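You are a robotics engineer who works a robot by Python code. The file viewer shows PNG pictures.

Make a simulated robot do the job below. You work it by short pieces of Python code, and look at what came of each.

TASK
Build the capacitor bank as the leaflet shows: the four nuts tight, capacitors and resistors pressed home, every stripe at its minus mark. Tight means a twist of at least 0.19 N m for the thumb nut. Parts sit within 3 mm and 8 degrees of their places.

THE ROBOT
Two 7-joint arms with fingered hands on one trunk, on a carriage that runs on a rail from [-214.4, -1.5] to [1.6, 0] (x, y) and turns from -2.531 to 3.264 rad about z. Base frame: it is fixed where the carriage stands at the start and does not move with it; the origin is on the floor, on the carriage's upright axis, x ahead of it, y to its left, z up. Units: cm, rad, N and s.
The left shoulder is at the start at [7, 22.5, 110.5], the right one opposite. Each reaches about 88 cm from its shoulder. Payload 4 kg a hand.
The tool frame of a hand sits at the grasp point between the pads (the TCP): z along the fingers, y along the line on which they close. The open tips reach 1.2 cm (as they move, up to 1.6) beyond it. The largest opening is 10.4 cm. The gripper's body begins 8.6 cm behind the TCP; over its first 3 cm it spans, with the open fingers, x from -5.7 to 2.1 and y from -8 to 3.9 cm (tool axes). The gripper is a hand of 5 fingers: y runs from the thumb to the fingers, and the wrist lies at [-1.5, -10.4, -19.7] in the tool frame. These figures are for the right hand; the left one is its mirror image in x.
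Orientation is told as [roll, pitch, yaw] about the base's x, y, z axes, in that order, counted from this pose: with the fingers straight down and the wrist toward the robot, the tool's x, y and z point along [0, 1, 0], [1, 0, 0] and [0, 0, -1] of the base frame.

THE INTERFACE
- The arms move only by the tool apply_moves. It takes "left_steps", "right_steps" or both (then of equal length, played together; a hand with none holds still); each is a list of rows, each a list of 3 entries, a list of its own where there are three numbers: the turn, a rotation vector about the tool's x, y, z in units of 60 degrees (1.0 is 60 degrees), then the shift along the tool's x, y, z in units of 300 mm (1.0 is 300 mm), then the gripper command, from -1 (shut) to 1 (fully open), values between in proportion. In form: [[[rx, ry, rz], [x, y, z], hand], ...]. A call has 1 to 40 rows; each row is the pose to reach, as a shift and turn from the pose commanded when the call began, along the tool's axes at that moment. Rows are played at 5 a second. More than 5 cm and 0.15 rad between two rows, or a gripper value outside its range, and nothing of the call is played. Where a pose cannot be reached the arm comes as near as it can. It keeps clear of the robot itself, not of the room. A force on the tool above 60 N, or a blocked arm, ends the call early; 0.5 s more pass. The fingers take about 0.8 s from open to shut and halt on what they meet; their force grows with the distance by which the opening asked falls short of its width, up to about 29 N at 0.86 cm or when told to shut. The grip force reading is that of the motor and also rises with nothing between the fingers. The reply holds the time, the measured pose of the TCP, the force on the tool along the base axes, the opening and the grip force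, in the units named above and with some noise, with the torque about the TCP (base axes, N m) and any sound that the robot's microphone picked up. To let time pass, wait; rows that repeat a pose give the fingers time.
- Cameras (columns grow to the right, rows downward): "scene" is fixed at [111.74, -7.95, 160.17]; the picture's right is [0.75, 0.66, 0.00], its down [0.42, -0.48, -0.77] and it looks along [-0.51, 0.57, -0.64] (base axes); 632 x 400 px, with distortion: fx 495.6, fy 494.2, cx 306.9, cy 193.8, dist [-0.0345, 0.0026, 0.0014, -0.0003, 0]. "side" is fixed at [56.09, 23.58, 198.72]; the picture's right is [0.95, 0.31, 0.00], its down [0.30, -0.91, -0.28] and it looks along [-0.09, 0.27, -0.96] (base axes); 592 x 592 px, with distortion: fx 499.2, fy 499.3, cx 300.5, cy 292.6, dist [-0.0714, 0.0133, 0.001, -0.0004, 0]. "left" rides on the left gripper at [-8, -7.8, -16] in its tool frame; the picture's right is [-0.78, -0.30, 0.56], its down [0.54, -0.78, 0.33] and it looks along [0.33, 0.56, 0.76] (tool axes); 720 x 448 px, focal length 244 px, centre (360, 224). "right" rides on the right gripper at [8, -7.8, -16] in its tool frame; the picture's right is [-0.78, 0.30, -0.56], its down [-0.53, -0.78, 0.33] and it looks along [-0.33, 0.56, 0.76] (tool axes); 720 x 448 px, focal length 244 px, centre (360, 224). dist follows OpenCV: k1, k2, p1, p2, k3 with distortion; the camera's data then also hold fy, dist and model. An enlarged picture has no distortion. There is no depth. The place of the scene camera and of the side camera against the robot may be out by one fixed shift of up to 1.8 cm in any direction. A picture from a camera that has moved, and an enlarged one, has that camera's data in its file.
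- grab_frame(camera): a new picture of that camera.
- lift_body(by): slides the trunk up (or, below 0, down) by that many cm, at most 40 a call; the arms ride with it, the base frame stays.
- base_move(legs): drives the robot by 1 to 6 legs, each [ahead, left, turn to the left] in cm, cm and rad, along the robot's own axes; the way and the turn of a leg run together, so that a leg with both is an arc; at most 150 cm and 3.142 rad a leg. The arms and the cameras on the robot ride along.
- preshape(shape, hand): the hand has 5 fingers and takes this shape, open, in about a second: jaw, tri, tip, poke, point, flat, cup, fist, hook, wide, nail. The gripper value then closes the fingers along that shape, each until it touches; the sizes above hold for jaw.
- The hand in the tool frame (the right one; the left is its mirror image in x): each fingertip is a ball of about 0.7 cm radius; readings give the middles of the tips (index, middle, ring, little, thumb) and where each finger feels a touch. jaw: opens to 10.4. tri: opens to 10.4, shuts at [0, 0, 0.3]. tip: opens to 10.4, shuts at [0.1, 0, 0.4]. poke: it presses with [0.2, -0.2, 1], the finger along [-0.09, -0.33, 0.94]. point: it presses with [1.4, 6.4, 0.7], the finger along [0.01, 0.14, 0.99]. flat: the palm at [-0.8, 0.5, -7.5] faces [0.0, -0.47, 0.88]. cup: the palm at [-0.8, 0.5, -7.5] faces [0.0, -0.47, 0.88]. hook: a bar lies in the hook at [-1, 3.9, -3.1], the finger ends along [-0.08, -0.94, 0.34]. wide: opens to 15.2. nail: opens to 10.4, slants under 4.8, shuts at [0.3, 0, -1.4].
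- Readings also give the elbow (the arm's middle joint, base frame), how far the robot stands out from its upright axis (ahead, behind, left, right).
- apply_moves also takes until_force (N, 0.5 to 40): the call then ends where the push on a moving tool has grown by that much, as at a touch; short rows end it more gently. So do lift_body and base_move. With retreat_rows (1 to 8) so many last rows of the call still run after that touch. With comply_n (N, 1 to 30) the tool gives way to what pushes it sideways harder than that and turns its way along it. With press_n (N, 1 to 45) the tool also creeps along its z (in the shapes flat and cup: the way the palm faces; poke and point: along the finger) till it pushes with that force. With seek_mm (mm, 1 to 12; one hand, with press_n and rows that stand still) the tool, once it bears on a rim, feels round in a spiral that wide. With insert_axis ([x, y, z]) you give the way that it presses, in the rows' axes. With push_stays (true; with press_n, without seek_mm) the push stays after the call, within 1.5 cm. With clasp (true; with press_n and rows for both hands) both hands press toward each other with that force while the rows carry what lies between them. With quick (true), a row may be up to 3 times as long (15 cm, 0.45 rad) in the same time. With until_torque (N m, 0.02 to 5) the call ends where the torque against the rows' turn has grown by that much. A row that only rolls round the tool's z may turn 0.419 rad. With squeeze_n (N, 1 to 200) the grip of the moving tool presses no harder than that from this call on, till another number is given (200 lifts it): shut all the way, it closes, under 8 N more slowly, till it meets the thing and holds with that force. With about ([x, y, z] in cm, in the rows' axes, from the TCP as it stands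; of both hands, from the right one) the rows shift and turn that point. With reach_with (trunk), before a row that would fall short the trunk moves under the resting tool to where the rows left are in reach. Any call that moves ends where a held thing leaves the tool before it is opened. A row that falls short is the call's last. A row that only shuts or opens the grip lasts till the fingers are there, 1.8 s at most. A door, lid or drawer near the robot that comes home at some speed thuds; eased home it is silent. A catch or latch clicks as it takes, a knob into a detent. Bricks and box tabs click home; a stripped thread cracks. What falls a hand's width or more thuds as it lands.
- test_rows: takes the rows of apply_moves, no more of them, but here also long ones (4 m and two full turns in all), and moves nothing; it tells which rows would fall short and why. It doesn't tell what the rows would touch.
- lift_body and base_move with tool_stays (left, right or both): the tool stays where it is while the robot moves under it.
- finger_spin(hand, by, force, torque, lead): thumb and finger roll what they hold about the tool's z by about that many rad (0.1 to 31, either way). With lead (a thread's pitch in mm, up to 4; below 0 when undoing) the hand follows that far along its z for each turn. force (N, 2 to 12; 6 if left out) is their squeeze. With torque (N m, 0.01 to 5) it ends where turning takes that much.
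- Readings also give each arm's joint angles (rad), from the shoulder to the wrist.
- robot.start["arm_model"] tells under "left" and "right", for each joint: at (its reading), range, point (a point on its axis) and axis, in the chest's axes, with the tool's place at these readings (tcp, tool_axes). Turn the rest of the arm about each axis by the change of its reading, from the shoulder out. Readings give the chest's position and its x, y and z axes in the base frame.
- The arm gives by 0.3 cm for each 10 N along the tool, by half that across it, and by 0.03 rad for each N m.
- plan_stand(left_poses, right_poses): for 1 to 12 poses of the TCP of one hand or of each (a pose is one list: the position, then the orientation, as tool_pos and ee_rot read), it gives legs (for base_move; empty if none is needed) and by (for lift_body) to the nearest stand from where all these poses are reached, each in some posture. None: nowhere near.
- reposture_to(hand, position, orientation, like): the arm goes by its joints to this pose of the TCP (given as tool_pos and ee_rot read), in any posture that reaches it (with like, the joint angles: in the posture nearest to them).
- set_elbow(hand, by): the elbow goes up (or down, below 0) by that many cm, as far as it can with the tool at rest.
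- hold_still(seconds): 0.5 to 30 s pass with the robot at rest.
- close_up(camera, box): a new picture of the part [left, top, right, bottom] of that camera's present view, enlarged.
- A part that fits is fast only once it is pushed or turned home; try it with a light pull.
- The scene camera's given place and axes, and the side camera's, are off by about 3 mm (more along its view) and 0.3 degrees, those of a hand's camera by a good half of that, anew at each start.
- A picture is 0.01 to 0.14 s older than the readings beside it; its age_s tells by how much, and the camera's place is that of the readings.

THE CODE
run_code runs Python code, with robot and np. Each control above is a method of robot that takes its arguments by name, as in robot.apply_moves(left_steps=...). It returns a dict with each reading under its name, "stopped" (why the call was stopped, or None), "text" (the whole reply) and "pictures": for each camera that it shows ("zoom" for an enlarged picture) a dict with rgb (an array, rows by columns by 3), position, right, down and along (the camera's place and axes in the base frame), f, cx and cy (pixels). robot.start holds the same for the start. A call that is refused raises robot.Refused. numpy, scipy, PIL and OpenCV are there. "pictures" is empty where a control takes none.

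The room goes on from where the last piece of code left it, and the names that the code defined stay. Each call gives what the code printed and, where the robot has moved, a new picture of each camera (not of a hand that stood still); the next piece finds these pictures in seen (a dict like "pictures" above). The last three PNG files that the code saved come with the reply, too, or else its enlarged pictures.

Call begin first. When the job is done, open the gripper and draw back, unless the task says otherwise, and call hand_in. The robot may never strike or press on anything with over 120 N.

Request:
begin()

```text
The code runs in /workdir/runs/start0.
time: 0.0
left_tool_pos: [38.53, 40.79, 105.99]
left_ee_rot: [0.001, 0.0, 0.0]
left_contact_force: [-0.2, -0.5, -1.0]
left_torque: [0.0, -0.01, -0.02]
left_gripper_width: 10.36
left_finger_force: 0.1
left_shape: jaw
left_fingertips: [[-0.57, 5.8, 0.26], [1.13, 5.9, 0.43], [2.69, 6.01, -0.06], [4.35, 5.77, -1.88], [0.0, -5.85, 0.12]]
left_joint angles: [-0.037, 1.361, 0.766, 2.229, 1.487, -1.726, 0.511]
left_elbow: [8.27, 55.99, 104.81]
right_tool_pos: [59.84, 6.23, 106.73]
right_ee_rot: [0.0, -0.002, 0.0]
right_contact_force: [-0.5, 0.9, 1.1]
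right_torque: [0.0, -0.01, 0.0]
right_gripper_width: 10.39
right_finger_force: 0.0
right_shape: jaw
right_fingertips: [[0.54, 5.76, 0.32], [-1.07, 5.88, 0.38], [-2.77, 5.86, -0.01], [-4.25, 5.64, -1.93], [0.04, -5.84, 0.14]]
right_joint angles: [1.929, 0.136, -1.567, 1.408, -1.847, 1.491, -1.857]
right_elbow: [39.03, -25.24, 122.45]
trunk travel left (down, up): [-60.0, 34.0]
robot x, y, heading: [-0.3, 0.09, -0.002]
stands out: [67.4, 236.5, 63.2, 31.1]
chest position: [0.05, -0.1, 110.46]
chest axes: [[1.0, 0.0, 0.0], [0.0, 1.0, 0.0], [0.0, 0.0, 1.0]]
at 0 s; pictures: scene, right, left, side
```

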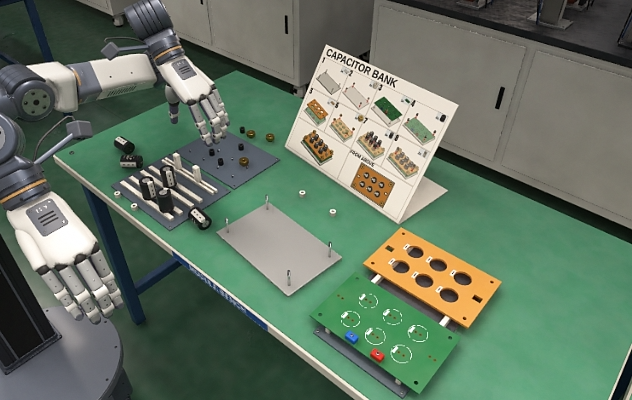

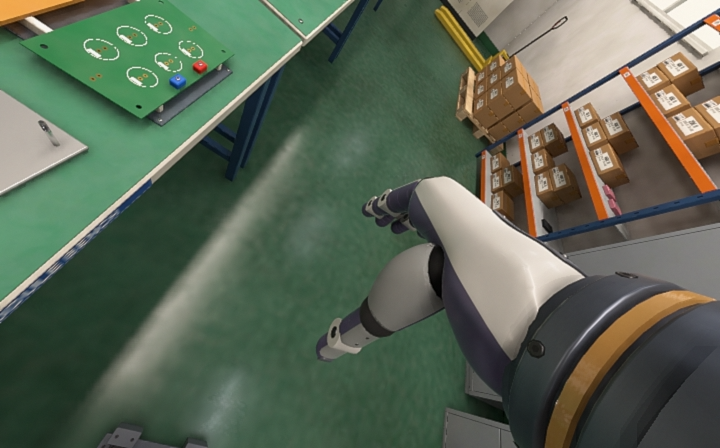

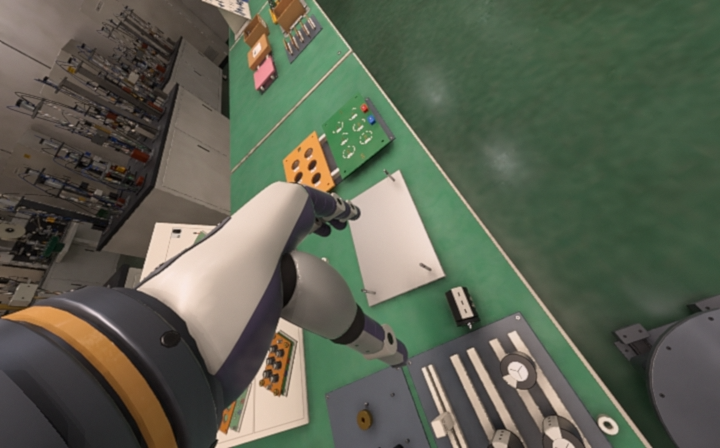

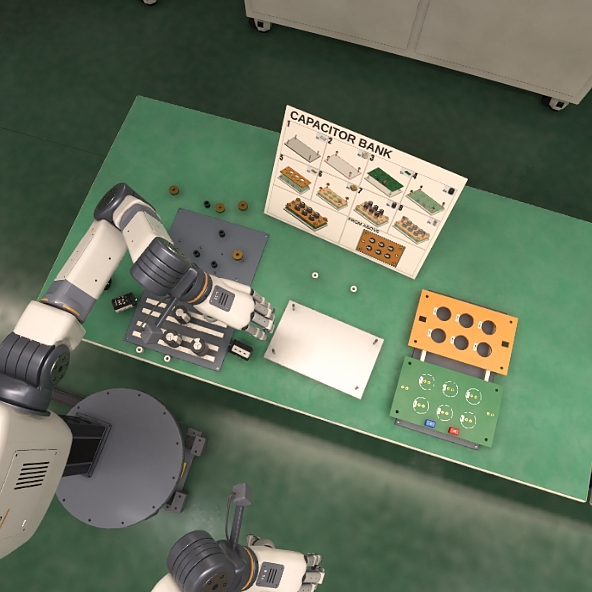

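```python
import time
from PIL import Image
def save(img,name):
    Image.fromarray(np.asarray(img).astype(np.uint8)).save(name)
r=robot.close_up(camera='scene',box=[280,35,470,225])
p=r['pictures']['zoom']; print({k:(v if k!='rgb' else v.shape) for k,v in p.items()})
save(p['rgb'],'a.png')
r=robot.close_up(camera='side',box=[260,95,470,285])
p=r['pictures']['zoom']; save(p['rgb'],'b.png')
print(robot.start.keys())
print(robot.start['arm_model'])
for k,p in robot.start['pictures'].items(): print(k,{k:(v if k!='rgb' else v.shape) for k,v in p.items()})
```

```text
{'position': array([111.74,  -7.95, 160.17]), 'right': array([0.7497, 0.6618, 0.    ]), 'down': array([ 0.4248, -0.4812, -0.7668]), 'along': array([-0.5074,  0.5749, -0.6419]), 'f': 1021.1, 'cx': 174.3, 'cy': 331.1, 'age_s': 0.046, 'rgb': (396, 632, 3)}
dict_keys(['stopped', 'text', 'time', 'left_tool_pos', 'left_ee_rot', 'left_contact_force', 'left_torque', 'left_gripper_width', 'left_finger_force', 'left_shape', 'left_fingertips', 'left_joint angles', 'left_elbow', 'right_tool_pos', 'right_ee_rot', 'right_contact_force', 'right_torque', 'right_gripper_width', 'right_finger_force', 'right_shape', 'right_fingertips', 'right_joint angles', 'right_elbow', 'trunk travel left (down, up)', 'robot x, y, heading', 'stands out', 'chest position', 'chest axes', 'pictures', 'arm_model'])
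{'left': {'at': [-0.03735, 1.36153, 0.76655, 2.22913, 1.48632, -1.72648, 0.51208], 'range': [[-1.15192, 2.96706], [-0.40143, 2.56563], [-2.56563, 2.56563], [0.03491, 2.51327], [-2.86234, 2.86234], [-2.00713, 2.00713], [-3.00197, 3.00197]], 'point': [[7.0, 15.5, 0.0], [7.0, 22.5, 0.0], [6.92, 32.48, -2.12], [8.22, 56.05, -5.76], [15.21, 52.81, 1.29], [28.14, 42.27, 15.26], [31.45, 42.27, 10.86]], 'axis': [[0.0, -1.0, 0.0], [0.9993, 0.0, -0.0374], [0.0078, -0.9782, 0.2077], [0.6668, -0.1497, -0.73], [-0.5942, 0.4844, -0.6421], [-0.3919, -0.8715, -0.2948], [-0.6018, 0.0004, 0.7986]], 'slides': [False, False, False, False, False, False, False], 'tcp': [38.58, 40.76, -4.47], 'tool_axes': [[0.0006, 1.0, -0.0001], [1.0, -0.0006, 0.0], [0.0, -0.0001, -1.0]]}, 'right': {'at': [1.92824, 0.13596, -1.568, 1.40831, -1.84708, 1.49016, -1.85773], 'range': [[-1.15192, 2.96706], [-0.40143, 2.56563], [-2.56563, 2.56563], [0.03491, 2.51327], [-2.86234, 2.86234], [-2.00713, 2.00713], [-3.00197, 3.00197]], 'point': [[7.0, -15.5, 0.0], [7.0, -22.5, 0.0], [16.46, -23.88, 3.54], [38.81, -25.13, 11.89], [43.41, -15.93, 13.64], [49.38, 4.87, 15.93], [52.69, 4.87, 11.54]], 'axis': [[0.0, -1.0, 0.0], [0.35, 0.0, -0.9368], [0.9281, -0.1355, 0.3468], [-0.3503, -0.0027, 0.9366], [0.2744, 0.9558, 0.1054], [-0.766, 0.2835, -0.5769], [0.6015, -0.0004, -0.7989]], 'slides': [False, False, False, False, False, False, False], 'tcp': [59.82, 6.37, -3.8], 'tool_axes': [[0.0007, 1.0, 0.0001], [1.0, -0.0007, -0.0004], [-0.0004, 0.0001, -1.0]]}}
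scene {'position': array([111.74,  -7.95, 160.17]), 'right': array([0.7497, 0.6618, 0.    ]), 'down': array([ 0.4248, -0.4812, -0.7668]), 'along': array([-0.5074,  0.5749, -0.6419]), 'f': 495.6, 'cx': 306.9, 'cy': 193.8, 'fy': 494.2, 'dist': array([-0.0345,  0.0026,  0.0014, -0.0003,  0.    ]), 'model': 'radial', 'age_s': 0.046, 'rgb': (400, 632, 3)}
right {'position': array([ 52.09,  14.43, 122.68]), 'right': array([ 0.2961, -0.7757,  0.5574]), 'down': array([-0.7774, -0.5347, -0.3312]), 'along': array([ 0.5549, -0.3353, -0.7614]), 'f': 243.9, 'cx': 360.0, 'cy': 224.0, 'age_s': 0.04, 'rgb': (448, 720, 3)}
left {'position': array([ 30.8 ,  32.89, 122.11]), 'right': array([-0.2962, -0.7757, -0.5573]), 'down': array([-0.7766,  0.5353, -0.3322]), 'along': array([ 0.5561,  0.3344, -0.761 ]), 'f': 243.9, 'cx': 360.0, 'cy': 224.0, 'age_s': 0.03, 'rgb': (448, 720, 3)}
side {'position': array([ 56.09,  23.58, 198.72]), 'right': array([0.9502, 0.3117, 0.    ]), 'down': array([ 0.2989, -0.9111, -0.2839]), 'along': array([-0.0885,  0.2697, -0.9589]), 'f': 499.2, 'cx': 300.5, 'cy': 292.6, 'fy': 499.3, 'dist': array([-0.0714,  0.0133,  0.001 , -0.0004,  0.    ]), 'model': 'radial', 'age_s': 0.019, 'rgb': (592, 592, 3)}
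at 0 s; pictures: a.png, b.png
```

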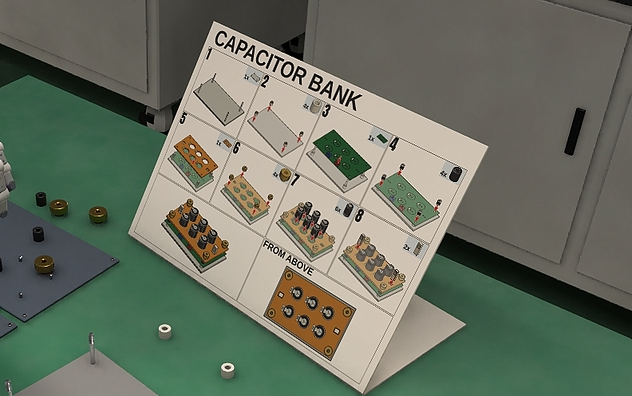

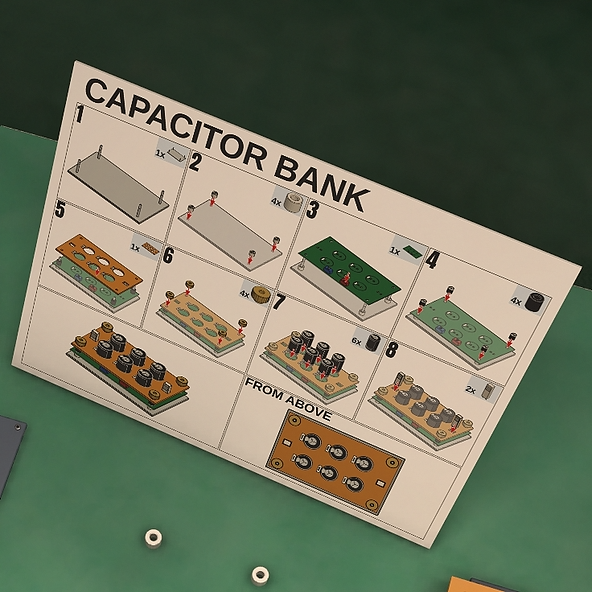

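```python
def zoom(cam,box,name=None):
    p=robot.close_up(camera=cam,box=[int(round(b)) for b in box])['pictures']['zoom']
    if name: save(p['rgb'],name)
    return p
zoom('side',[270,115,370,215],'a.png')
zoom('side',[355,150,455,250],'b.png')
zoom('side',[335,195,425,285],'c.png')
```

```text
at 0 s; pictures: a.png, b.png, c.png
```

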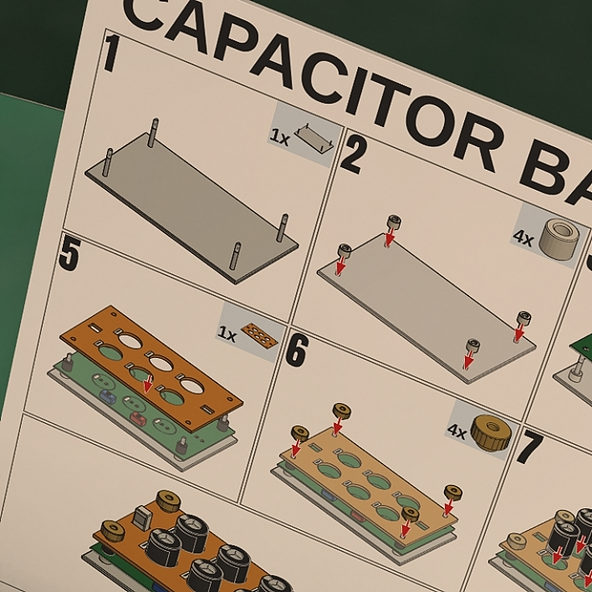

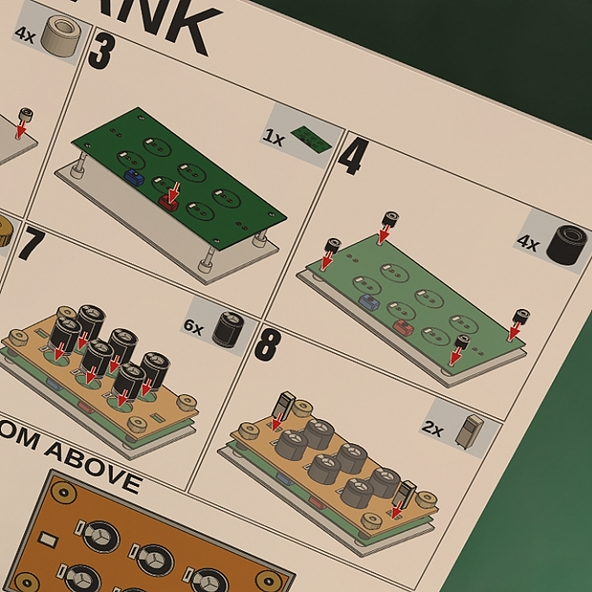

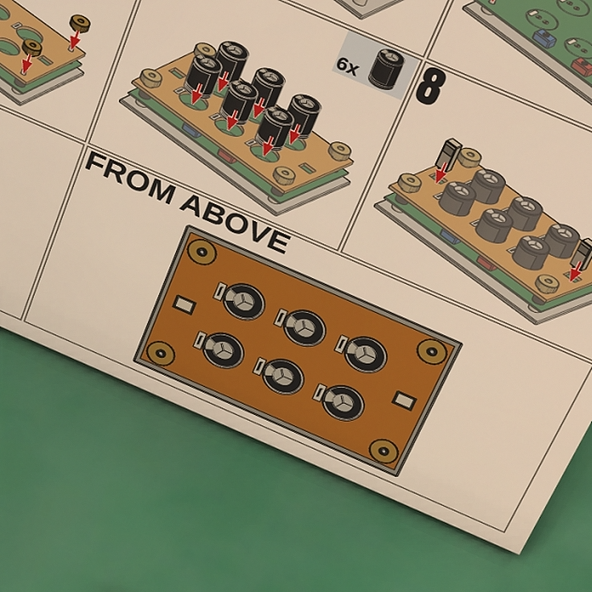

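```python
zoom('side',[265,165,355,255],'a.png')
zoom('side',[380,280,530,460],'b.png')
zoom('side',[90,170,290,380],'c.png')
```

```text
at 0 s; pictures: a.png, b.png, c.png
```

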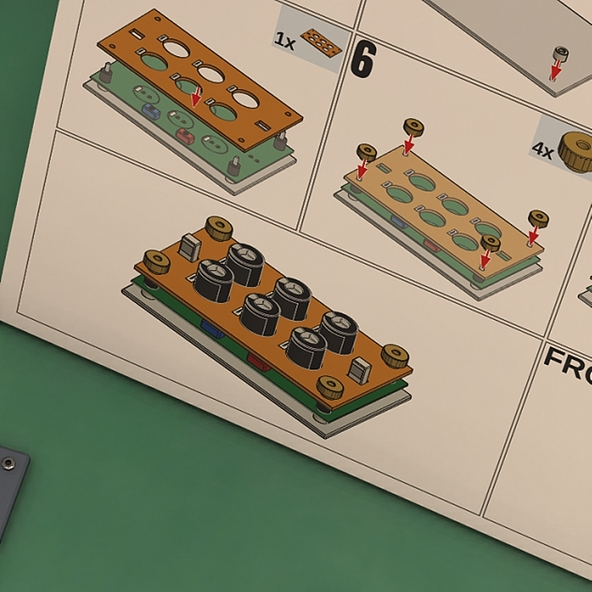

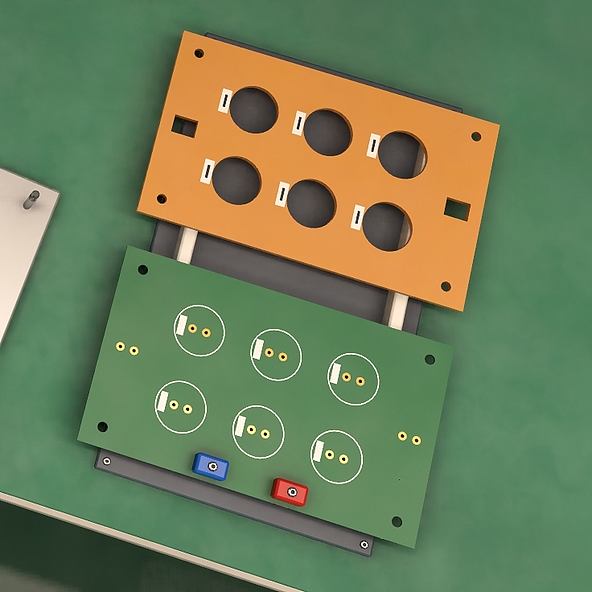

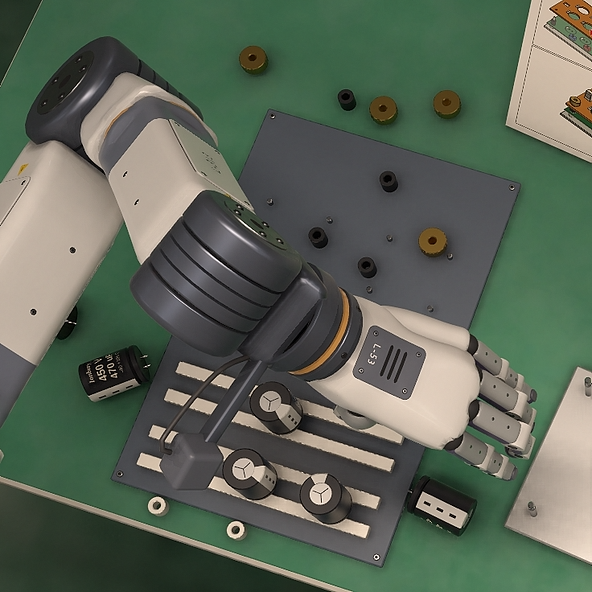

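```python
zoom('scene',[95,125,235,235],'a.png')
zoom('scene',[170,110,300,195],'b.png')
zoom('scene',[300,220,510,400],'c.png')
```

```text
at 0 s; pictures: a.png, b.png, c.png
```

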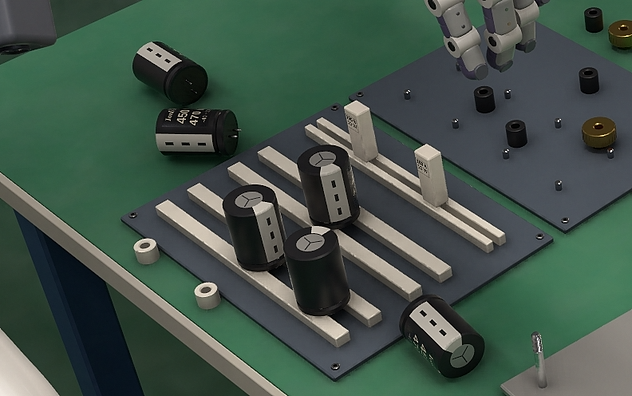

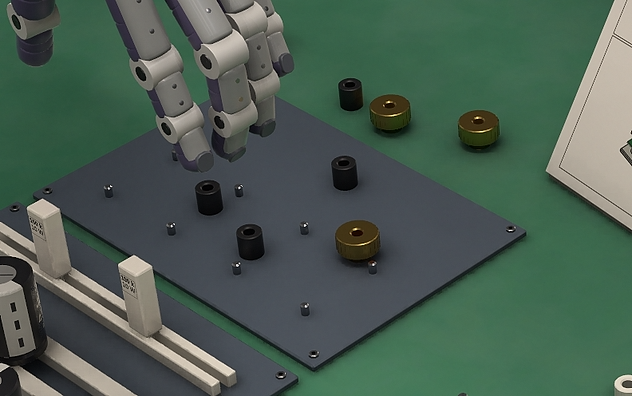

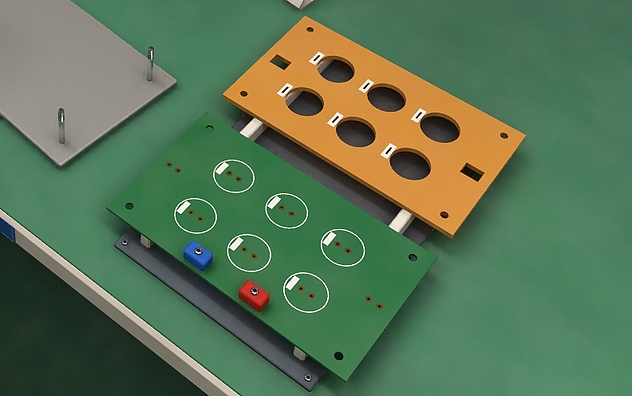

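```python
import cv2
from scipy.spatial.transform import Rotation as Rot
np.set_printoptions(precision=3,suppress=True,linewidth=160)
def Kof(p):
    return np.array([[p['f'],0,p['cx']],[0,p.get('fy',p['f']),p['cy']],[0,0,1.]])
def Rcam(p):
    M=np.array([p['right'],p['down'],p['along']],float)
    u,s,vt=np.linalg.svd(M); return u@vt
def ray(p,uv):
    if 'dist' in p and p['dist'] is not None:
        n=cv2.undistortPoints(np.array([[uv]],float),Kof(p),np.array(p['dist'],float))[0,0]
    else:
        n=np.array([(uv[0]-p['cx'])/p['f'],(uv[1]-p['cy'])/p.get('fy',p['f'])])
    d=Rcam(p).T@np.array([n[0],n[1],1.]); return np.array(p['position'],float),d/np.linalg.norm(d)
def proj(p,X):
    X=np.atleast_2d(np.array(X,float)); c=(X-p['position'])@Rcam(p).T
    dist=np.array(p['dist'],float) if ('dist' in p and p['dist'] is not None) else np.zeros(5)
    uv,_=cv2.projectPoints(c,np.zeros(3),np.zeros(3),Kof(p),dist)
    uv=uv[:,0]; return uv[0] if len(uv)==1 else uv
def onz(p,uv,z):
    o,d=ray(p,uv); return o+d*(z-o[2])/d[2]
def tri(*obs):
    A=np.zeros((3,3));b=np.zeros(3);rs=[]
    for p,uv in obs:
        o,d=ray(p,uv);M=np.eye(3)-np.outer(d,d);A+=M;b+=M@o;rs.append((o,M))
    X=np.linalg.solve(A,b); return X,[round(float(np.linalg.norm(M@(X-o))),3) for o,M in rs]
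S0=robot.start['pictures']
sc,sd=S0['scene'],S0['side']
for n,a,b in [('stud top FL',(226,218),(275,350)),('stud top BL',(267,196),(290,305)),('stud BR',(330,243),(377,340)),('stud FR',(289,270),(357,387)),('ws1',(302,192),(315,275)),('ws2',(333,211),(353,289)),('ws3',(117,193),(139,349)),('ws4',(134,205),(167,358)),('plate FR',(288,296),(360,398)),('pcb FR',(419,393),(492,447)),('orange BR',(501,281),(518,318))]:
    print(n,*tri((sc,a),(sd,b)))
pa=zoom('side',[255,290,395,410],'a.png')
pb=zoom('scene',[205,185,355,305],'b.png')
```

```text
stud top FL [44.431 40.798 85.186] [0.187, 0.187]
stud top BL [44.489 52.799 83.867] [0.736, 0.736]
stud BR [66.233 50.598 84.425] [0.298, 0.298]
stud FR [64.954 38.899 84.743] [0.512, 0.512]
ws1 [47.421 62.537 80.76 ] [0.363, 0.363]
ws2 [57.557 62.17  80.562] [0.503, 0.503]
ws3 [12.934 31.52  80.894] [0.311, 0.311]
ws4 [20.251 31.664 81.014] [0.334, 0.334]
plate FR [66.568 37.092 79.678] [0.234, 0.234]
pcb FR [98.131 35.421 81.987] [0.186, 0.186]
orange BR [97.857 66.992 82.165] [0.303, 0.303]
at 0 s; pictures: a.png, b.png
```

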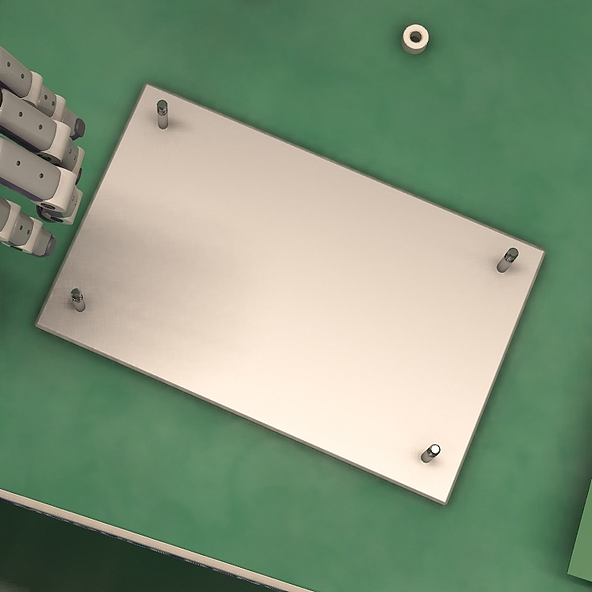

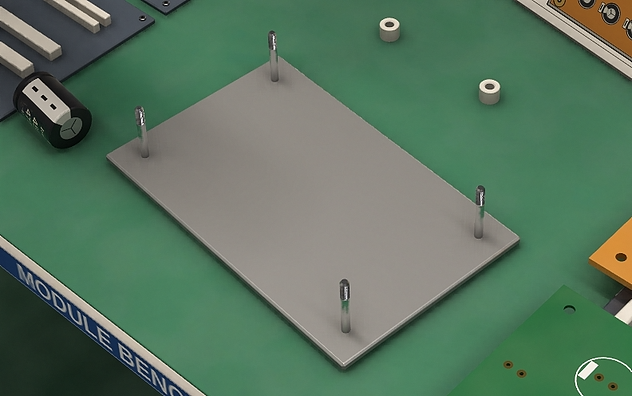

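```python
R0=np.array([[0,1,0],[1,0,0],[0,0,-1.]]).T
def rpy2R(r): return Rot.from_euler('xyz',r).as_matrix()@R0
def R2rpy(R): return Rot.from_matrix(R@R0.T).as_euler('xyz')
AM=robot.start['arm_model']
def fk_chest(h,q):
    m=AM[h]; R=np.eye(3); t=np.zeros(3); pts=[];axs=[]
    for i in range(7):
        a=np.array(m['axis'][i]);a=a/np.linalg.norm(a);p=np.array(m['point'][i])
        pts.append(R@p+t);axs.append(R@a)
        Ri=Rot.from_rotvec(a*(q[i]-m['at'][i])).as_matrix()
        t=R@(p-Ri@p)+t; R=R@Ri
    return R@np.array(m['tcp'])+t, R@np.array(m['tool_axes']).T, np.array(pts), np.array(axs)
for h in ['left','right']:
    p,R,pts,axs=fk_chest(h,np.zeros(7)); print(h,p,'\n',R,'\n',pts,'\n',axs)
for n,a,b in [('stud FL top',(140,109),(76,293)),('BL top',(272,33),(162,104)),('BR top',(481,188),(513,253)),('FR top',(345,282),(436,450)),('FL foot',(145,155),(80,306)),('BL foot',(275,79),(163,125)),('BR foot',(479,236),(503,267)),('FR foot',(346,330),(427,457)),('cFL',(106,156),(37,323)),('cBL',(281,57),(147,85)),('cBR',(520,238),(545,252)),('cFR',(343,365),(446,502)),('ws1',(389,24),(415,36))]:
    print(n,*tri((pb,a),(pa,b)))
pc=zoom('side',[380,280,530,460]); pd=zoom('scene',[300,220,510,400])
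for n,a,b in [('pcb FL',(106,207),(78,440)),('pcb BL',(207,112),(128,245)),('pcb BR',(437,258),(454,346)),('pcb FR',(346,378),(414,548)),('hFL',(129,206),(102,427)),('hBL',(210,127),(143,269)),('hBR',(413,257),(430,359)),('hFR',(339,356),(397,522)),
  ('or FL',(223,93),(138,210)),('or BL',(305,16),(185,30)),('or BR',(527,135),(500,125)),('or FR',(452,234),(464,311)),('ohFL',(244,94),(161,199)),('ohBL',(310,29),(199,53)),('ohBR',(504,135),(476,136)),('ohFR',(444,215),(446,286)),('tray screw L',(125,242),(107,461)),('tray screw R',(308,378),(364,544)),('blue',(198,250),(213,466)),('red',(254,291),(292,492))]:
    print(n,*tri((pd,a),(pc,b)))
for n,a,b in [('leaf TL',(325,44),(287,105)),('leaf TR',(460,104),(467,180)),('leaf BL',(285,146),(264,212)),('leaf BR',(398,223),(414,279)),('bench BL',(235,70),(137,96))]:
    print(n,*tri((sc,a),(sd,b)))
```

```text
left [  3.453  20.99  -88.053] 
 [[-0.     0.799 -0.602]
 [ 1.     0.    -0.   ]
 [-0.    -0.602 -0.799]] 
 [[  7.     15.5     0.   ]
 [  7.     22.5     0.   ]
 [  6.999  22.498 -10.203]
 [  8.994  22.5   -34.004]
 [  6.992  22.499 -44.254]
 [  6.989  22.497 -66.012]
 [  6.984  22.496 -71.518]] 
 [[ 0. -1.  0.]
 [ 1.  0. -0.]
 [ 0.  0.  1.]
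 [ 0. -1.  0.]
 [ 0.  0.  1.]
 [ 0. -1.  0.]
 [ 0.  0.  1.]]
right [  3.485 -20.985 -88.046] 
 [[ 0.     0.799 -0.602]
 [ 1.     0.     0.   ]
 [ 0.    -0.602 -0.799]] 
 [[  7.    -15.5     0.   ]
 [  7.    -22.5     0.   ]
 [  7.006 -22.498 -10.194]
 [  9.005 -22.49  -34.002]
 [  7.007 -22.492 -44.243]
 [  7.014 -22.493 -66.004]
 [  7.012 -22.49  -71.502]] 
 [[ 0. -1.  0.]
 [-1.  0. -0.]
 [ 0.  0. -1.]
 [ 0. -1. -0.]
 [ 0.  0. -1.]
 [ 0. -1. -0.]
 [ 0.  0. -1.]]
stud FL top [43.999 40.972 84.699] [0.383, 0.383]
BL top [45.103 52.593 84.748] [0.375, 0.375]
BR top [66.19  50.577 84.643] [0.384, 0.384]
FR top [65.115 38.909 84.725] [0.338, 0.338]
FL foot [43.957 40.944 80.335] [0.327, 0.327]
BL foot [45.138 52.525 80.379] [0.392, 0.392]
BR foot [66.221 50.63  80.114] [0.328, 0.328]
FR foot [65.073 38.95  80.163] [0.294, 0.294]
cFL [41.899 39.223 80.193] [0.252, 0.252]
cBL [43.514 54.653 80.178] [0.481, 0.481]
cBR [68.318 52.278 80.06 ] [0.386, 0.386]
cFR [66.759 36.907 80.056] [0.268, 0.268]
ws1 [55.974 56.833 90.082] [2.257, 2.257]
pcb FL [73.979 35.118 81.941] [0.286, 0.286]
pcb BL [73.899 49.723 81.795] [0.374, 0.374]
pcb BR [98.108 49.946 81.487] [0.295, 0.295]
pcb FR [98.066 35.356 81.994] [0.323, 0.323]
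hFL [75.385 36.536 81.892] [0.313, 0.313]
hBL [75.338 48.3   82.   ] [0.352, 0.352]
hBR [96.578 48.463 81.766] [0.326, 0.326]
hFR [96.665 36.707 81.733] [0.312, 0.312]
or FL [73.853 52.322 82.293] [0.353, 0.353]
or BL [73.775 66.863 82.067] [0.334, 0.334]
or BR [98.041 67.061 81.965] [0.402, 0.402]
or FR [98.05  52.47  82.142] [0.279, 0.279]
ohFL [75.316 53.729 82.04 ] [0.385, 0.385]
ohBL [75.247 65.434 82.157] [0.384, 0.384]
ohBR [96.46  65.634 82.006] [0.371, 0.371]
ohFR [96.552 53.919 81.934] [0.313, 0.313]
tray screw L [76.657 34.563 79.902] [0.302, 0.302]
tray screw R [95.449 34.722 79.654] [0.281, 0.281]
blue [83.171 36.214 83.25 ] [0.287, 0.287]
red [88.832 36.234 83.103] [0.285, 0.285]
leaf TL [ 31.541  89.74  106.442] [0.316, 0.316]
leaf TR [ 73.602  84.539 106.183] [0.686, 0.686]
leaf BL [29.481 75.206 80.057] [0.425, 0.425]
leaf BR [71.38  69.581 80.007] [0.412, 0.412]
bench BL [-17.581  98.684  79.985] [0.431, 0.431]
at 0 s; pictures: 015_zoom.png, 016_zoom.png
```

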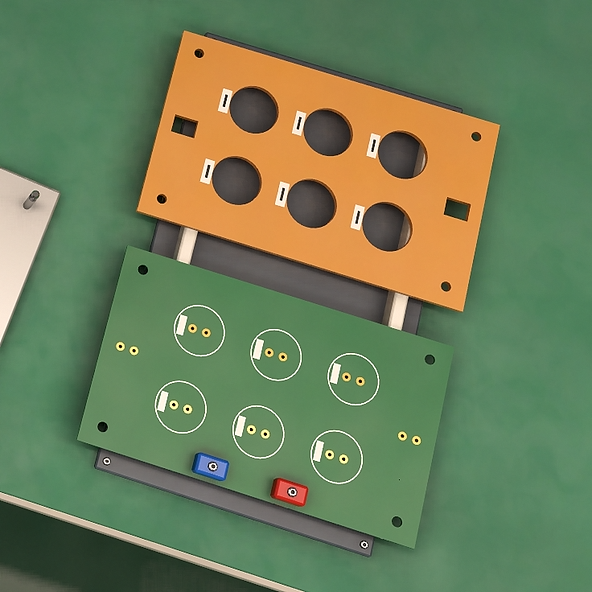

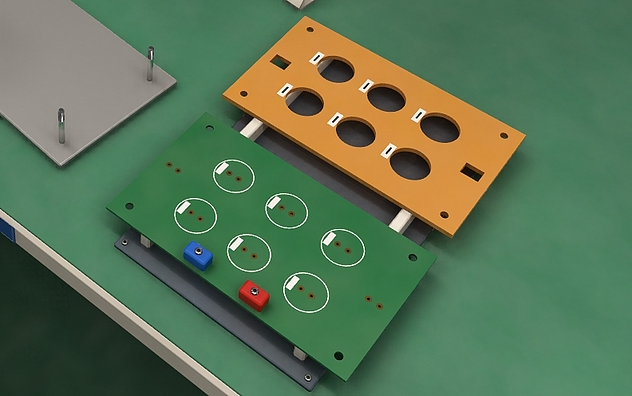

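```python
zoom('scene',[305,295,415,385],'a.png')
zoom('scene',[350,225,455,305],'b.png')
zoom('scene',[170,180,275,250],'c.png')
```

```text
at 0 s; pictures: a.png, b.png, c.png
```

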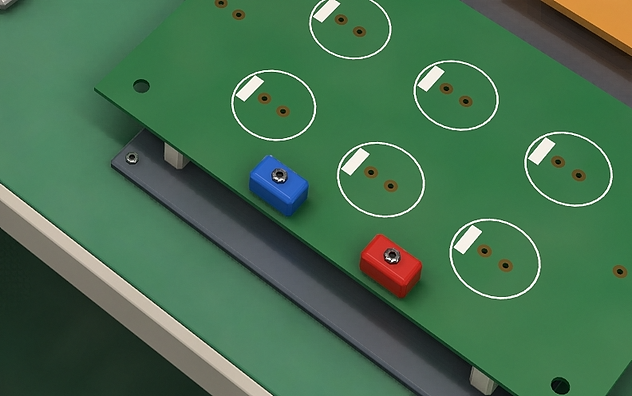

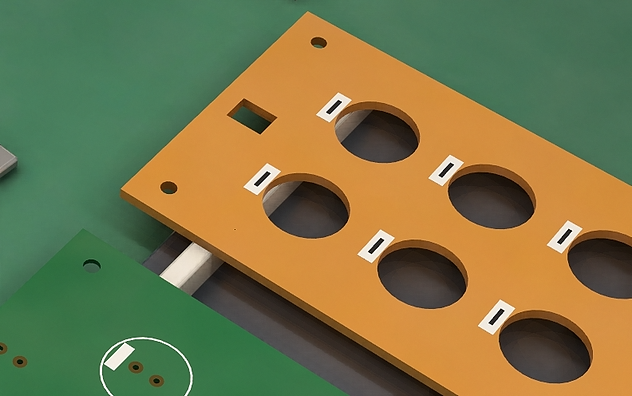

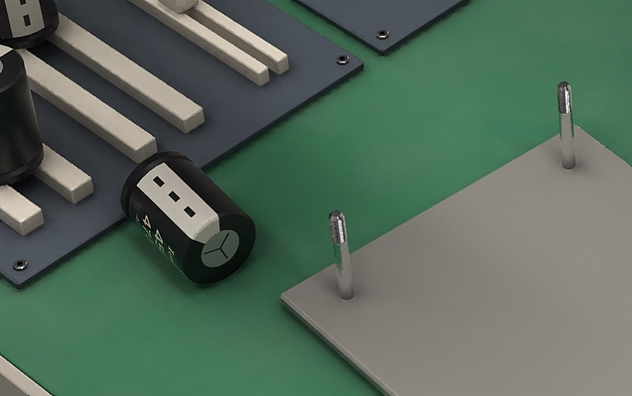

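```python
import inspect
ST={'r':robot.start}
def upd(r):
    if 'right_tool_pos' in r: ST['r']=r
    return r
def pose(h,r=None):
    r=r or ST['r']; return np.array(r[h+'_tool_pos'],float), rpy2R(r[h+'_ee_rot'])
r=robot.grab_frame(camera='side'); print(r.keys()); print(r['text'])
L=[robot.hold_still(seconds=0.5) for i in range(8)]
print(L[0]['text'])
for k in ['right_tool_pos','right_ee_rot','right_contact_force','right_torque','right_joint angles','chest position','robot x, y, heading','right_fingertips','right_gripper_width']:
    a=np.array([l[k] for l in L]); print(k,a.mean(0),a.std(0))
upd(L[-1])
# fast FK / IK
def rodr(a,t):
    K=np.array([[0,-a[2],a[1]],[a[2],0,-a[0]],[-a[1],a[0],0]]); return np.eye(3)+np.sin(t)*K+(1-np.cos(t))*K@K
MOD={}
for h in ['left','right']:
    p,R,pts,axs=fk_chest(h,np.zeros(7)); u,s,vt=np.linalg.svd(R)
    MOD[h]=(p,u@vt,pts,axs,np.array(AM[h]['range']))
def fk(h,q):
    p0,Rz,P,A,_=MOD[h]; R=np.eye(3);t=np.zeros(3);pts=np.zeros((7,3));axs=np.zeros((7,3))
    for i in range(7):
        pts[i]=R@P[i]+t;axs[i]=R@A[i];Ri=rodr(A[i],q[i]);t=R@(P[i]-Ri@P[i])+t;R=R@Ri
    return R@p0+t,R@Rz,pts,axs
def rotlog(R): return cv2.Rodrigues(R)[0].ravel()
def ik(h,p,R,q0,it=80,margin=0.05):
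    rg=MOD[h][4];q=np.array(q0,float)
    for k in range(it):
        pp,RR,pts,axs=fk(h,q); e=np.r_[p-pp,30*rotlog(R@RR.T)]
        if np.linalg.norm(e)<0.01: break
        J=np.vstack([np.cross(axs,pp-pts).T,30*axs.T])
        n=np.linalg.norm(e); ee=e*min(1,15/n)
        free=np.ones(7,bool)
        for _ in range(3):
            Jf=J*free; dq=Jf.T@np.linalg.solve(Jf@Jf.T+(1.0 if n>1 else 0.1)*np.eye(6),ee)
            bad=free&(((q+dq<rg[:,0]+margin)&(q<=rg[:,0]+margin+1e-6))|((q+dq>rg[:,1]-margin)&(q>=rg[:,1]-margin-1e-6)))
            if not bad.any(): break
            free&=~bad
        q=np.clip(q+dq,rg[:,0]+margin,rg[:,1]-margin)
    return q,np.linalg.norm(e)
def Rz(a): return rodr(np.array([0,0,1.]),a)
def Rx(a): return rodr(np.array([1.,0,0]),a)
def Ry(a): return rodr(np.array([0,1.,0]),a)
def chest(r=None):
    r=r or ST['r']; return np.array(r['chest position']),np.array(r['chest axes']).T
c,C=chest(); p,R,pts,_=fk('right',ST['r']['right_joint angles']); print(c+C@p,pose('right')[0],c+C@pts[3],ST['r']['right_elbow'])
```

```text
dict_keys(['stopped', 'text', 'taken', 'pictures'])
taken
time: 0.5
left_tool_pos: [38.53, 40.79, 105.98]
left_ee_rot: [0.001, 0.0, 0.0]
left_contact_force: [-0.4, 0.3, -0.5]
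left_mean force: [-0.15, -0.16, -0.44]
left_torque: [0.01, -0.02, 0.0]
left_gripper_width: 10.36
left_finger_force: 0.1
left_shape: jaw
left_fingertips: [[-0.57, 5.8, 0.26], [1.13, 5.9, 0.43], [2.69, 6.01, -0.06], [4.35, 5.77, -1.88], [0.0, -5.85, 0.12]]
left_joint angles: [-0.038, 1.361, 0.766, 2.229, 1.487, -1.726, 0.511]
left_elbow: [8.27, 55.99, 104.81]
right_tool_pos: [59.83, 6.23, 106.73]
right_ee_rot: [0.0, -0.002, 0.0]
right_contact_force: [0.3, 0.1, -0.3]
right_mean force: [-0.1, -0.02, 0.3]
right_torque: [0.05, -0.01, 0.02]
right_gripper_width: 10.39
right_finger_force: 0.1
right_shape: jaw
right_fingertips: [[0.54, 5.76, 0.32], [-1.07, 5.88, 0.38], [-2.77, 5.86, -0.01], [-4.25, 5.64, -1.93], [0.04, -5.84, 0.14]]
right_joint angles: [1.929, 0.136, -1.567, 1.408, -1.847, 1.491, -1.857]
right_elbow: [39.03, -25.24, 122.45]
trunk travel left (down, up): [-60.0, 34.0]
robot x, y, heading: [-0.3, 0.09, -0.002]
stands out: [67.4, 236.5, 63.2, 31.1]
chest position: [0.05, -0.1, 110.46]
chest axes: [[1.0, 0.0, 0.0], [0.0, 1.0, 0.0], [0.0, 0.0, 1.0]]
right_tool_pos [ 59.839   6.23  106.73 ] [0.003 0.    0.   ]
right_ee_rot [ 0.    -0.002  0.   ] [0. 0. 0.]
right_contact_force [0.1   0.213 0.012] [0.495 0.411 0.575]
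right_torque [ 0.008 -0.004 -0.005] [0.022 0.022 0.018]
right_joint angles [ 1.929  0.136 -1.567  1.408 -1.847  1.491 -1.857] [0. 0. 0. 0. 0. 0. 0.]
chest position [  0.05  -0.1  110.46] [0. 0. 0.]
robot x, y, heading [-0.3    0.09  -0.002] [0. 0. 0.]
right_fingertips [[ 0.54  5.76  0.32]
 [-1.07  5.88  0.38]
 [-2.77  5.86 -0.01]
 [-4.25  5.64 -1.93]
 [ 0.04 -5.84  0.14]] [[0. 0. 0.]
 [0. 0. 0.]
 [0. 0. 0.]
 [0. 0. 0.]
 [0. 0. 0.]]
right_gripper_width 10.39 0.0
[ 59.869   6.271 106.734] [ 59.84   6.23 106.73] [ 38.85  -25.231 122.376] [39.03, -25.24, 122.45]
at 4 s; pictures: scene, side
```

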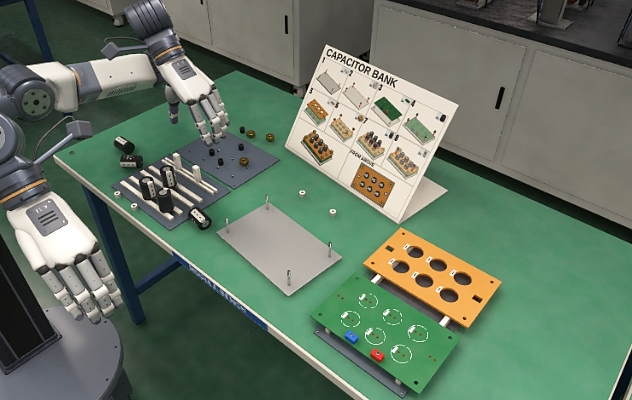

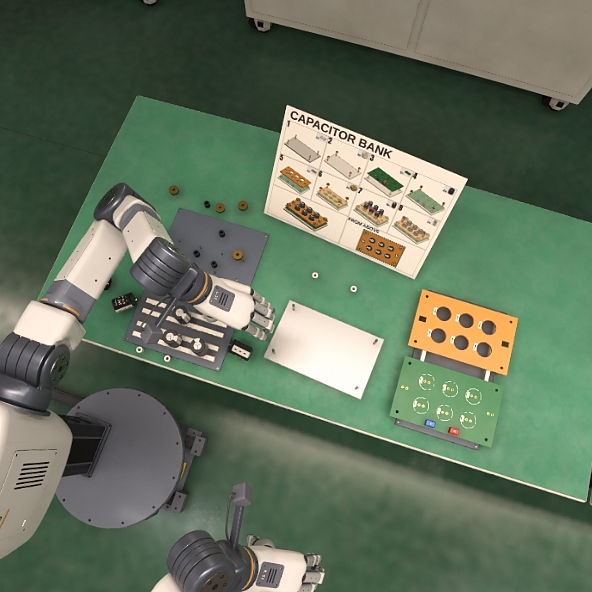

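```python
G={'left':1.0,'right':1.0}
def show(r,h='right',extra=True):
    p,R=pose(h,r)
    s=f"t={r['time']} {h} p={p} rpy={np.array(r[h+'_ee_rot'])} F={r.get(h+'_mean force',r[h+'_contact_force'])} T={r[h+'_torque']} w={r[h+'_gripper_width']} gf={r[h+'_finger_force']}"
    if r.get('stopped'): s+=f"\n   STOPPED: {r['stopped']}"
    known=('time','left_','right_','trunk travel','robot x','stands out','chest ')
    oth=[l for l in r['text'].split('\n') if l and not l.startswith(known)]
    oth+=[l for l in r['text'].split('\n') if l.startswith(h+'_') and l.split(':')[0][len(h)+1:] not in ('tool_pos','ee_rot','contact_force','mean force','torque','gripper_width','finger_force','shape','fingertips','joint angles','elbow')]
    if oth: s+='\n   '+' | '.join(oth)
    print(s)
def mkrows(p0,Rs,wps,g0,g1=None,step=2.5,astep=0.1,hold=0):
    rows=[];pp,RR=p0,Rs;poses=[]
    for (p,R) in wps:
        w=rotlog(RR.T@R); n=max(1,int(np.ceil(max(np.linalg.norm(p-pp)/step,np.linalg.norm(w)/astep)-1e-9)))
        for i in range(1,n+1):
            t=i/n; poses.append((pp+(p-pp)*t,RR@Rot.from_rotvec(w*t).as_matrix()))
        pp,RR=p,R
    poses+= [poses[-1]]*hold
    return poses
def torows(p0,Rs,poses,gs):
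    return [[(Rot.from_matrix(Rs.T@R).as_rotvec()/(np.pi/3)).tolist(),(Rs.T@(p-p0)/30).tolist(),float(np.clip(g,-1,1))] for (p,R),g in zip(poses,gs)]
def path(h,wps,g=None,step=2.5,astep=0.1,hold=0,quiet=False,test=False,**kw):
    p0,Rs=pose(h)
    wps=[(np.array(p,float),R) for p,R in wps]
    poses=mkrows(p0,Rs,wps,None,step=step,astep=astep,hold=hold)
    g1=G[h] if g is None else g
    if test:
        r=robot.test_rows(**{h+'_steps':torows(p0,Rs,poses[::max(1,int(np.ceil(len(poses)/39)))]+[poses[-1]],[g1]*99)}); print(r['text']); return r
    pc,Rc=p0,Rs
    while poses:
        ch,poses=poses[:40],poses[40:]
        r=upd(robot.apply_moves(**{h+'_steps':torows(pc,Rc,ch,[g1]*len(ch))},**kw)); G[h]=g1
        pc,Rc=ch[-1]
        if r['stopped']: break
    if not quiet or r['stopped']: show(r,h)
    return r
def go(h,p=None,R=None,**kw):
    p0,Rs=pose(h); return path(h,[(p0 if p is None else p,Rs if R is None else R)],**kw)
def rel(h,d=(0,0,0),w=(0,0,0),**kw):
    p0,Rs=pose(h); return path(h,[(p0+np.array(d,float),Rot.from_rotvec(w).as_matrix()@Rs)],**kw)
def down(yaw): return rpy2R([0,0,yaw])
def grab(cam,name=None):
    p=robot.grab_frame(camera=cam)['pictures'][cam]
    if name: save(p['rgb'],name)
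    return p
r=upd(robot.base_move(legs=[[0,0,1.5]])); print(r['text'])
```

```text
time: 8.3
left_tool_pos: [-37.35, 41.87, 106.06]
left_ee_rot: [-0.001, -0.002, 1.486]
left_contact_force: [1.1, 0.2, 0.0]
left_torque: [-0.02, 0.0, 0.03]
left_gripper_width: 10.37
left_finger_force: 0.1
left_shape: jaw
left_fingertips: [[-0.57, 5.8, 0.26], [1.13, 5.9, 0.43], [2.69, 6.01, -0.06], [4.35, 5.77, -1.88], [0.0, -5.85, 0.12]]
left_joint angles: [-0.037, 1.361, 0.766, 2.229, 1.487, -1.726, 0.511]
left_elbow: [-54.79, 12.81, 104.66]
right_tool_pos: [-1.35, 60.17, 106.68]
right_ee_rot: [-0.001, 0.001, 1.486]
right_contact_force: [-0.3, -0.2, 1.2]
right_torque: [-0.02, 0.03, -0.05]
right_gripper_width: 10.39
right_finger_force: 0.1
right_shape: jaw
right_fingertips: [[0.54, 5.76, 0.32], [-1.07, 5.88, 0.38], [-2.77, 5.86, -0.01], [-4.25, 5.64, -1.93], [0.04, -5.84, 0.14]]
right_joint angles: [1.929, 0.136, -1.567, 1.408, -1.847, 1.491, -1.857]
right_elbow: [28.55, 36.6, 122.4]
trunk travel left (down, up): [-60.0, 34.0]
robot x, y, heading: [-0.02, 0.04, 1.49]
stands out: [67.4, 34.2, 236.6, 31.2]
chest position: [0.09, -0.09, 110.46]
chest axes: [[0.0846, 0.9964, -0.0001], [-0.9964, 0.0846, 0.0003], [0.0003, 0.0001, 1.0]]
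at 8 s; pictures: scene, right, left, side
```

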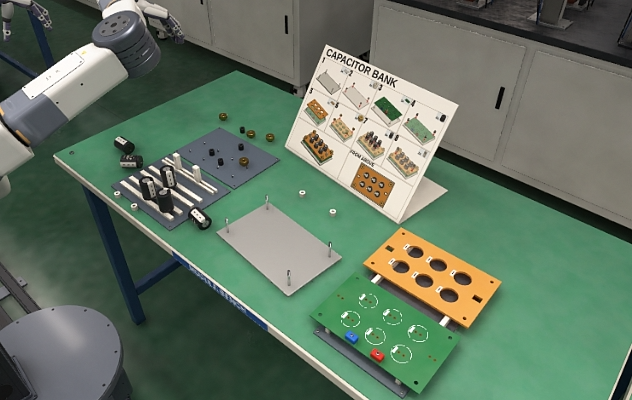

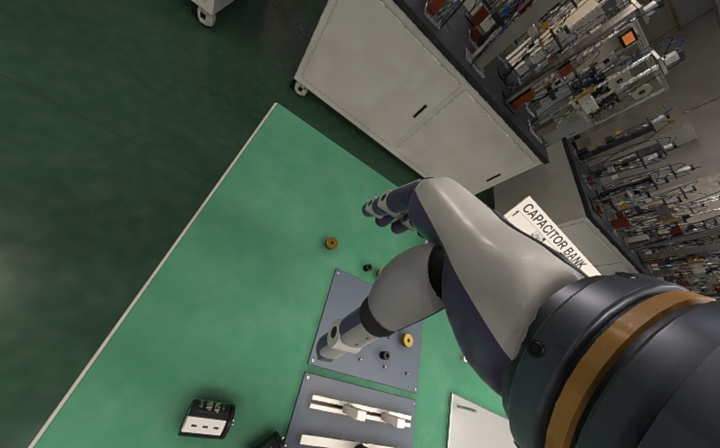

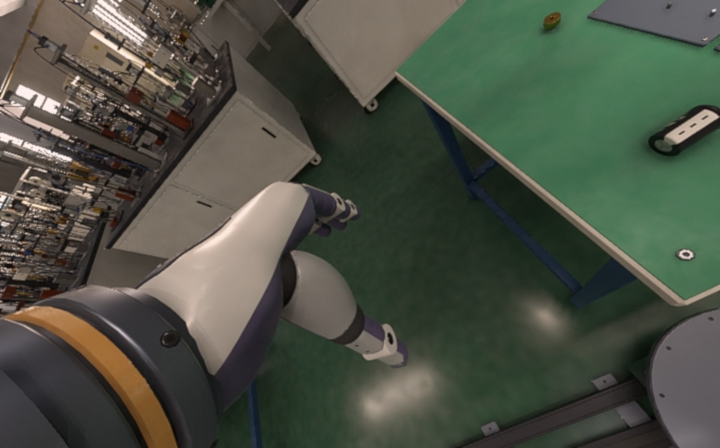

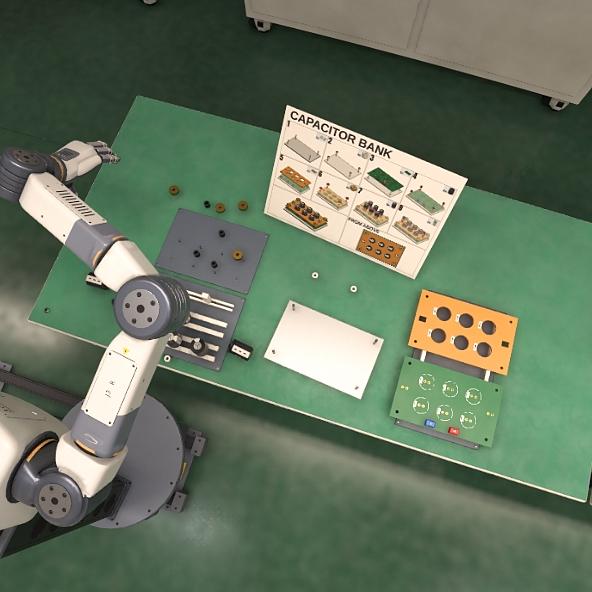

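```python
r=upd(robot.base_move(legs=[[0,-1.5,0]])); print(r['robot x, y, heading'],r['chest position'],r['stopped'])
go('right',[50,42,104],down(0.9),test=True)
r=go('right',[50,42,104],down(0.9)); print(r['right_joint angles'],r['right_elbow'],r['chest position'],r['pictures'].keys())
```

```text
[1.15, -0.01, 1.488] [1.47, 0.14, 110.49] None
every row is in reach
right fingertips at the last pose, as now bent (base frame): [[53.2, 46.8, 103.6], [54.6, 45.8, 103.5], [55.9, 44.8, 103.9], [57.0, 43.7, 105.8], [46.4, 37.3, 103.7]]
t=14.5 right p=[ 50.04  41.96 103.89] rpy=[0.001 0.004 0.899] F=[0.2, 0.7, -0.5] T=[-0.01, 0.02, 0.02] w=10.39 gf=0.2
   right joints allow a turn about the tool's z of: [1.92, -0.698]
[1.986, 1.501, -1.553, 2.08, -1.923, 1.655, -2.065] [58.35, 6.27, 112.09] [1.57, 0.12, 110.15] dict_keys([])
at 15 s; pictures: scene, right, left, side
```

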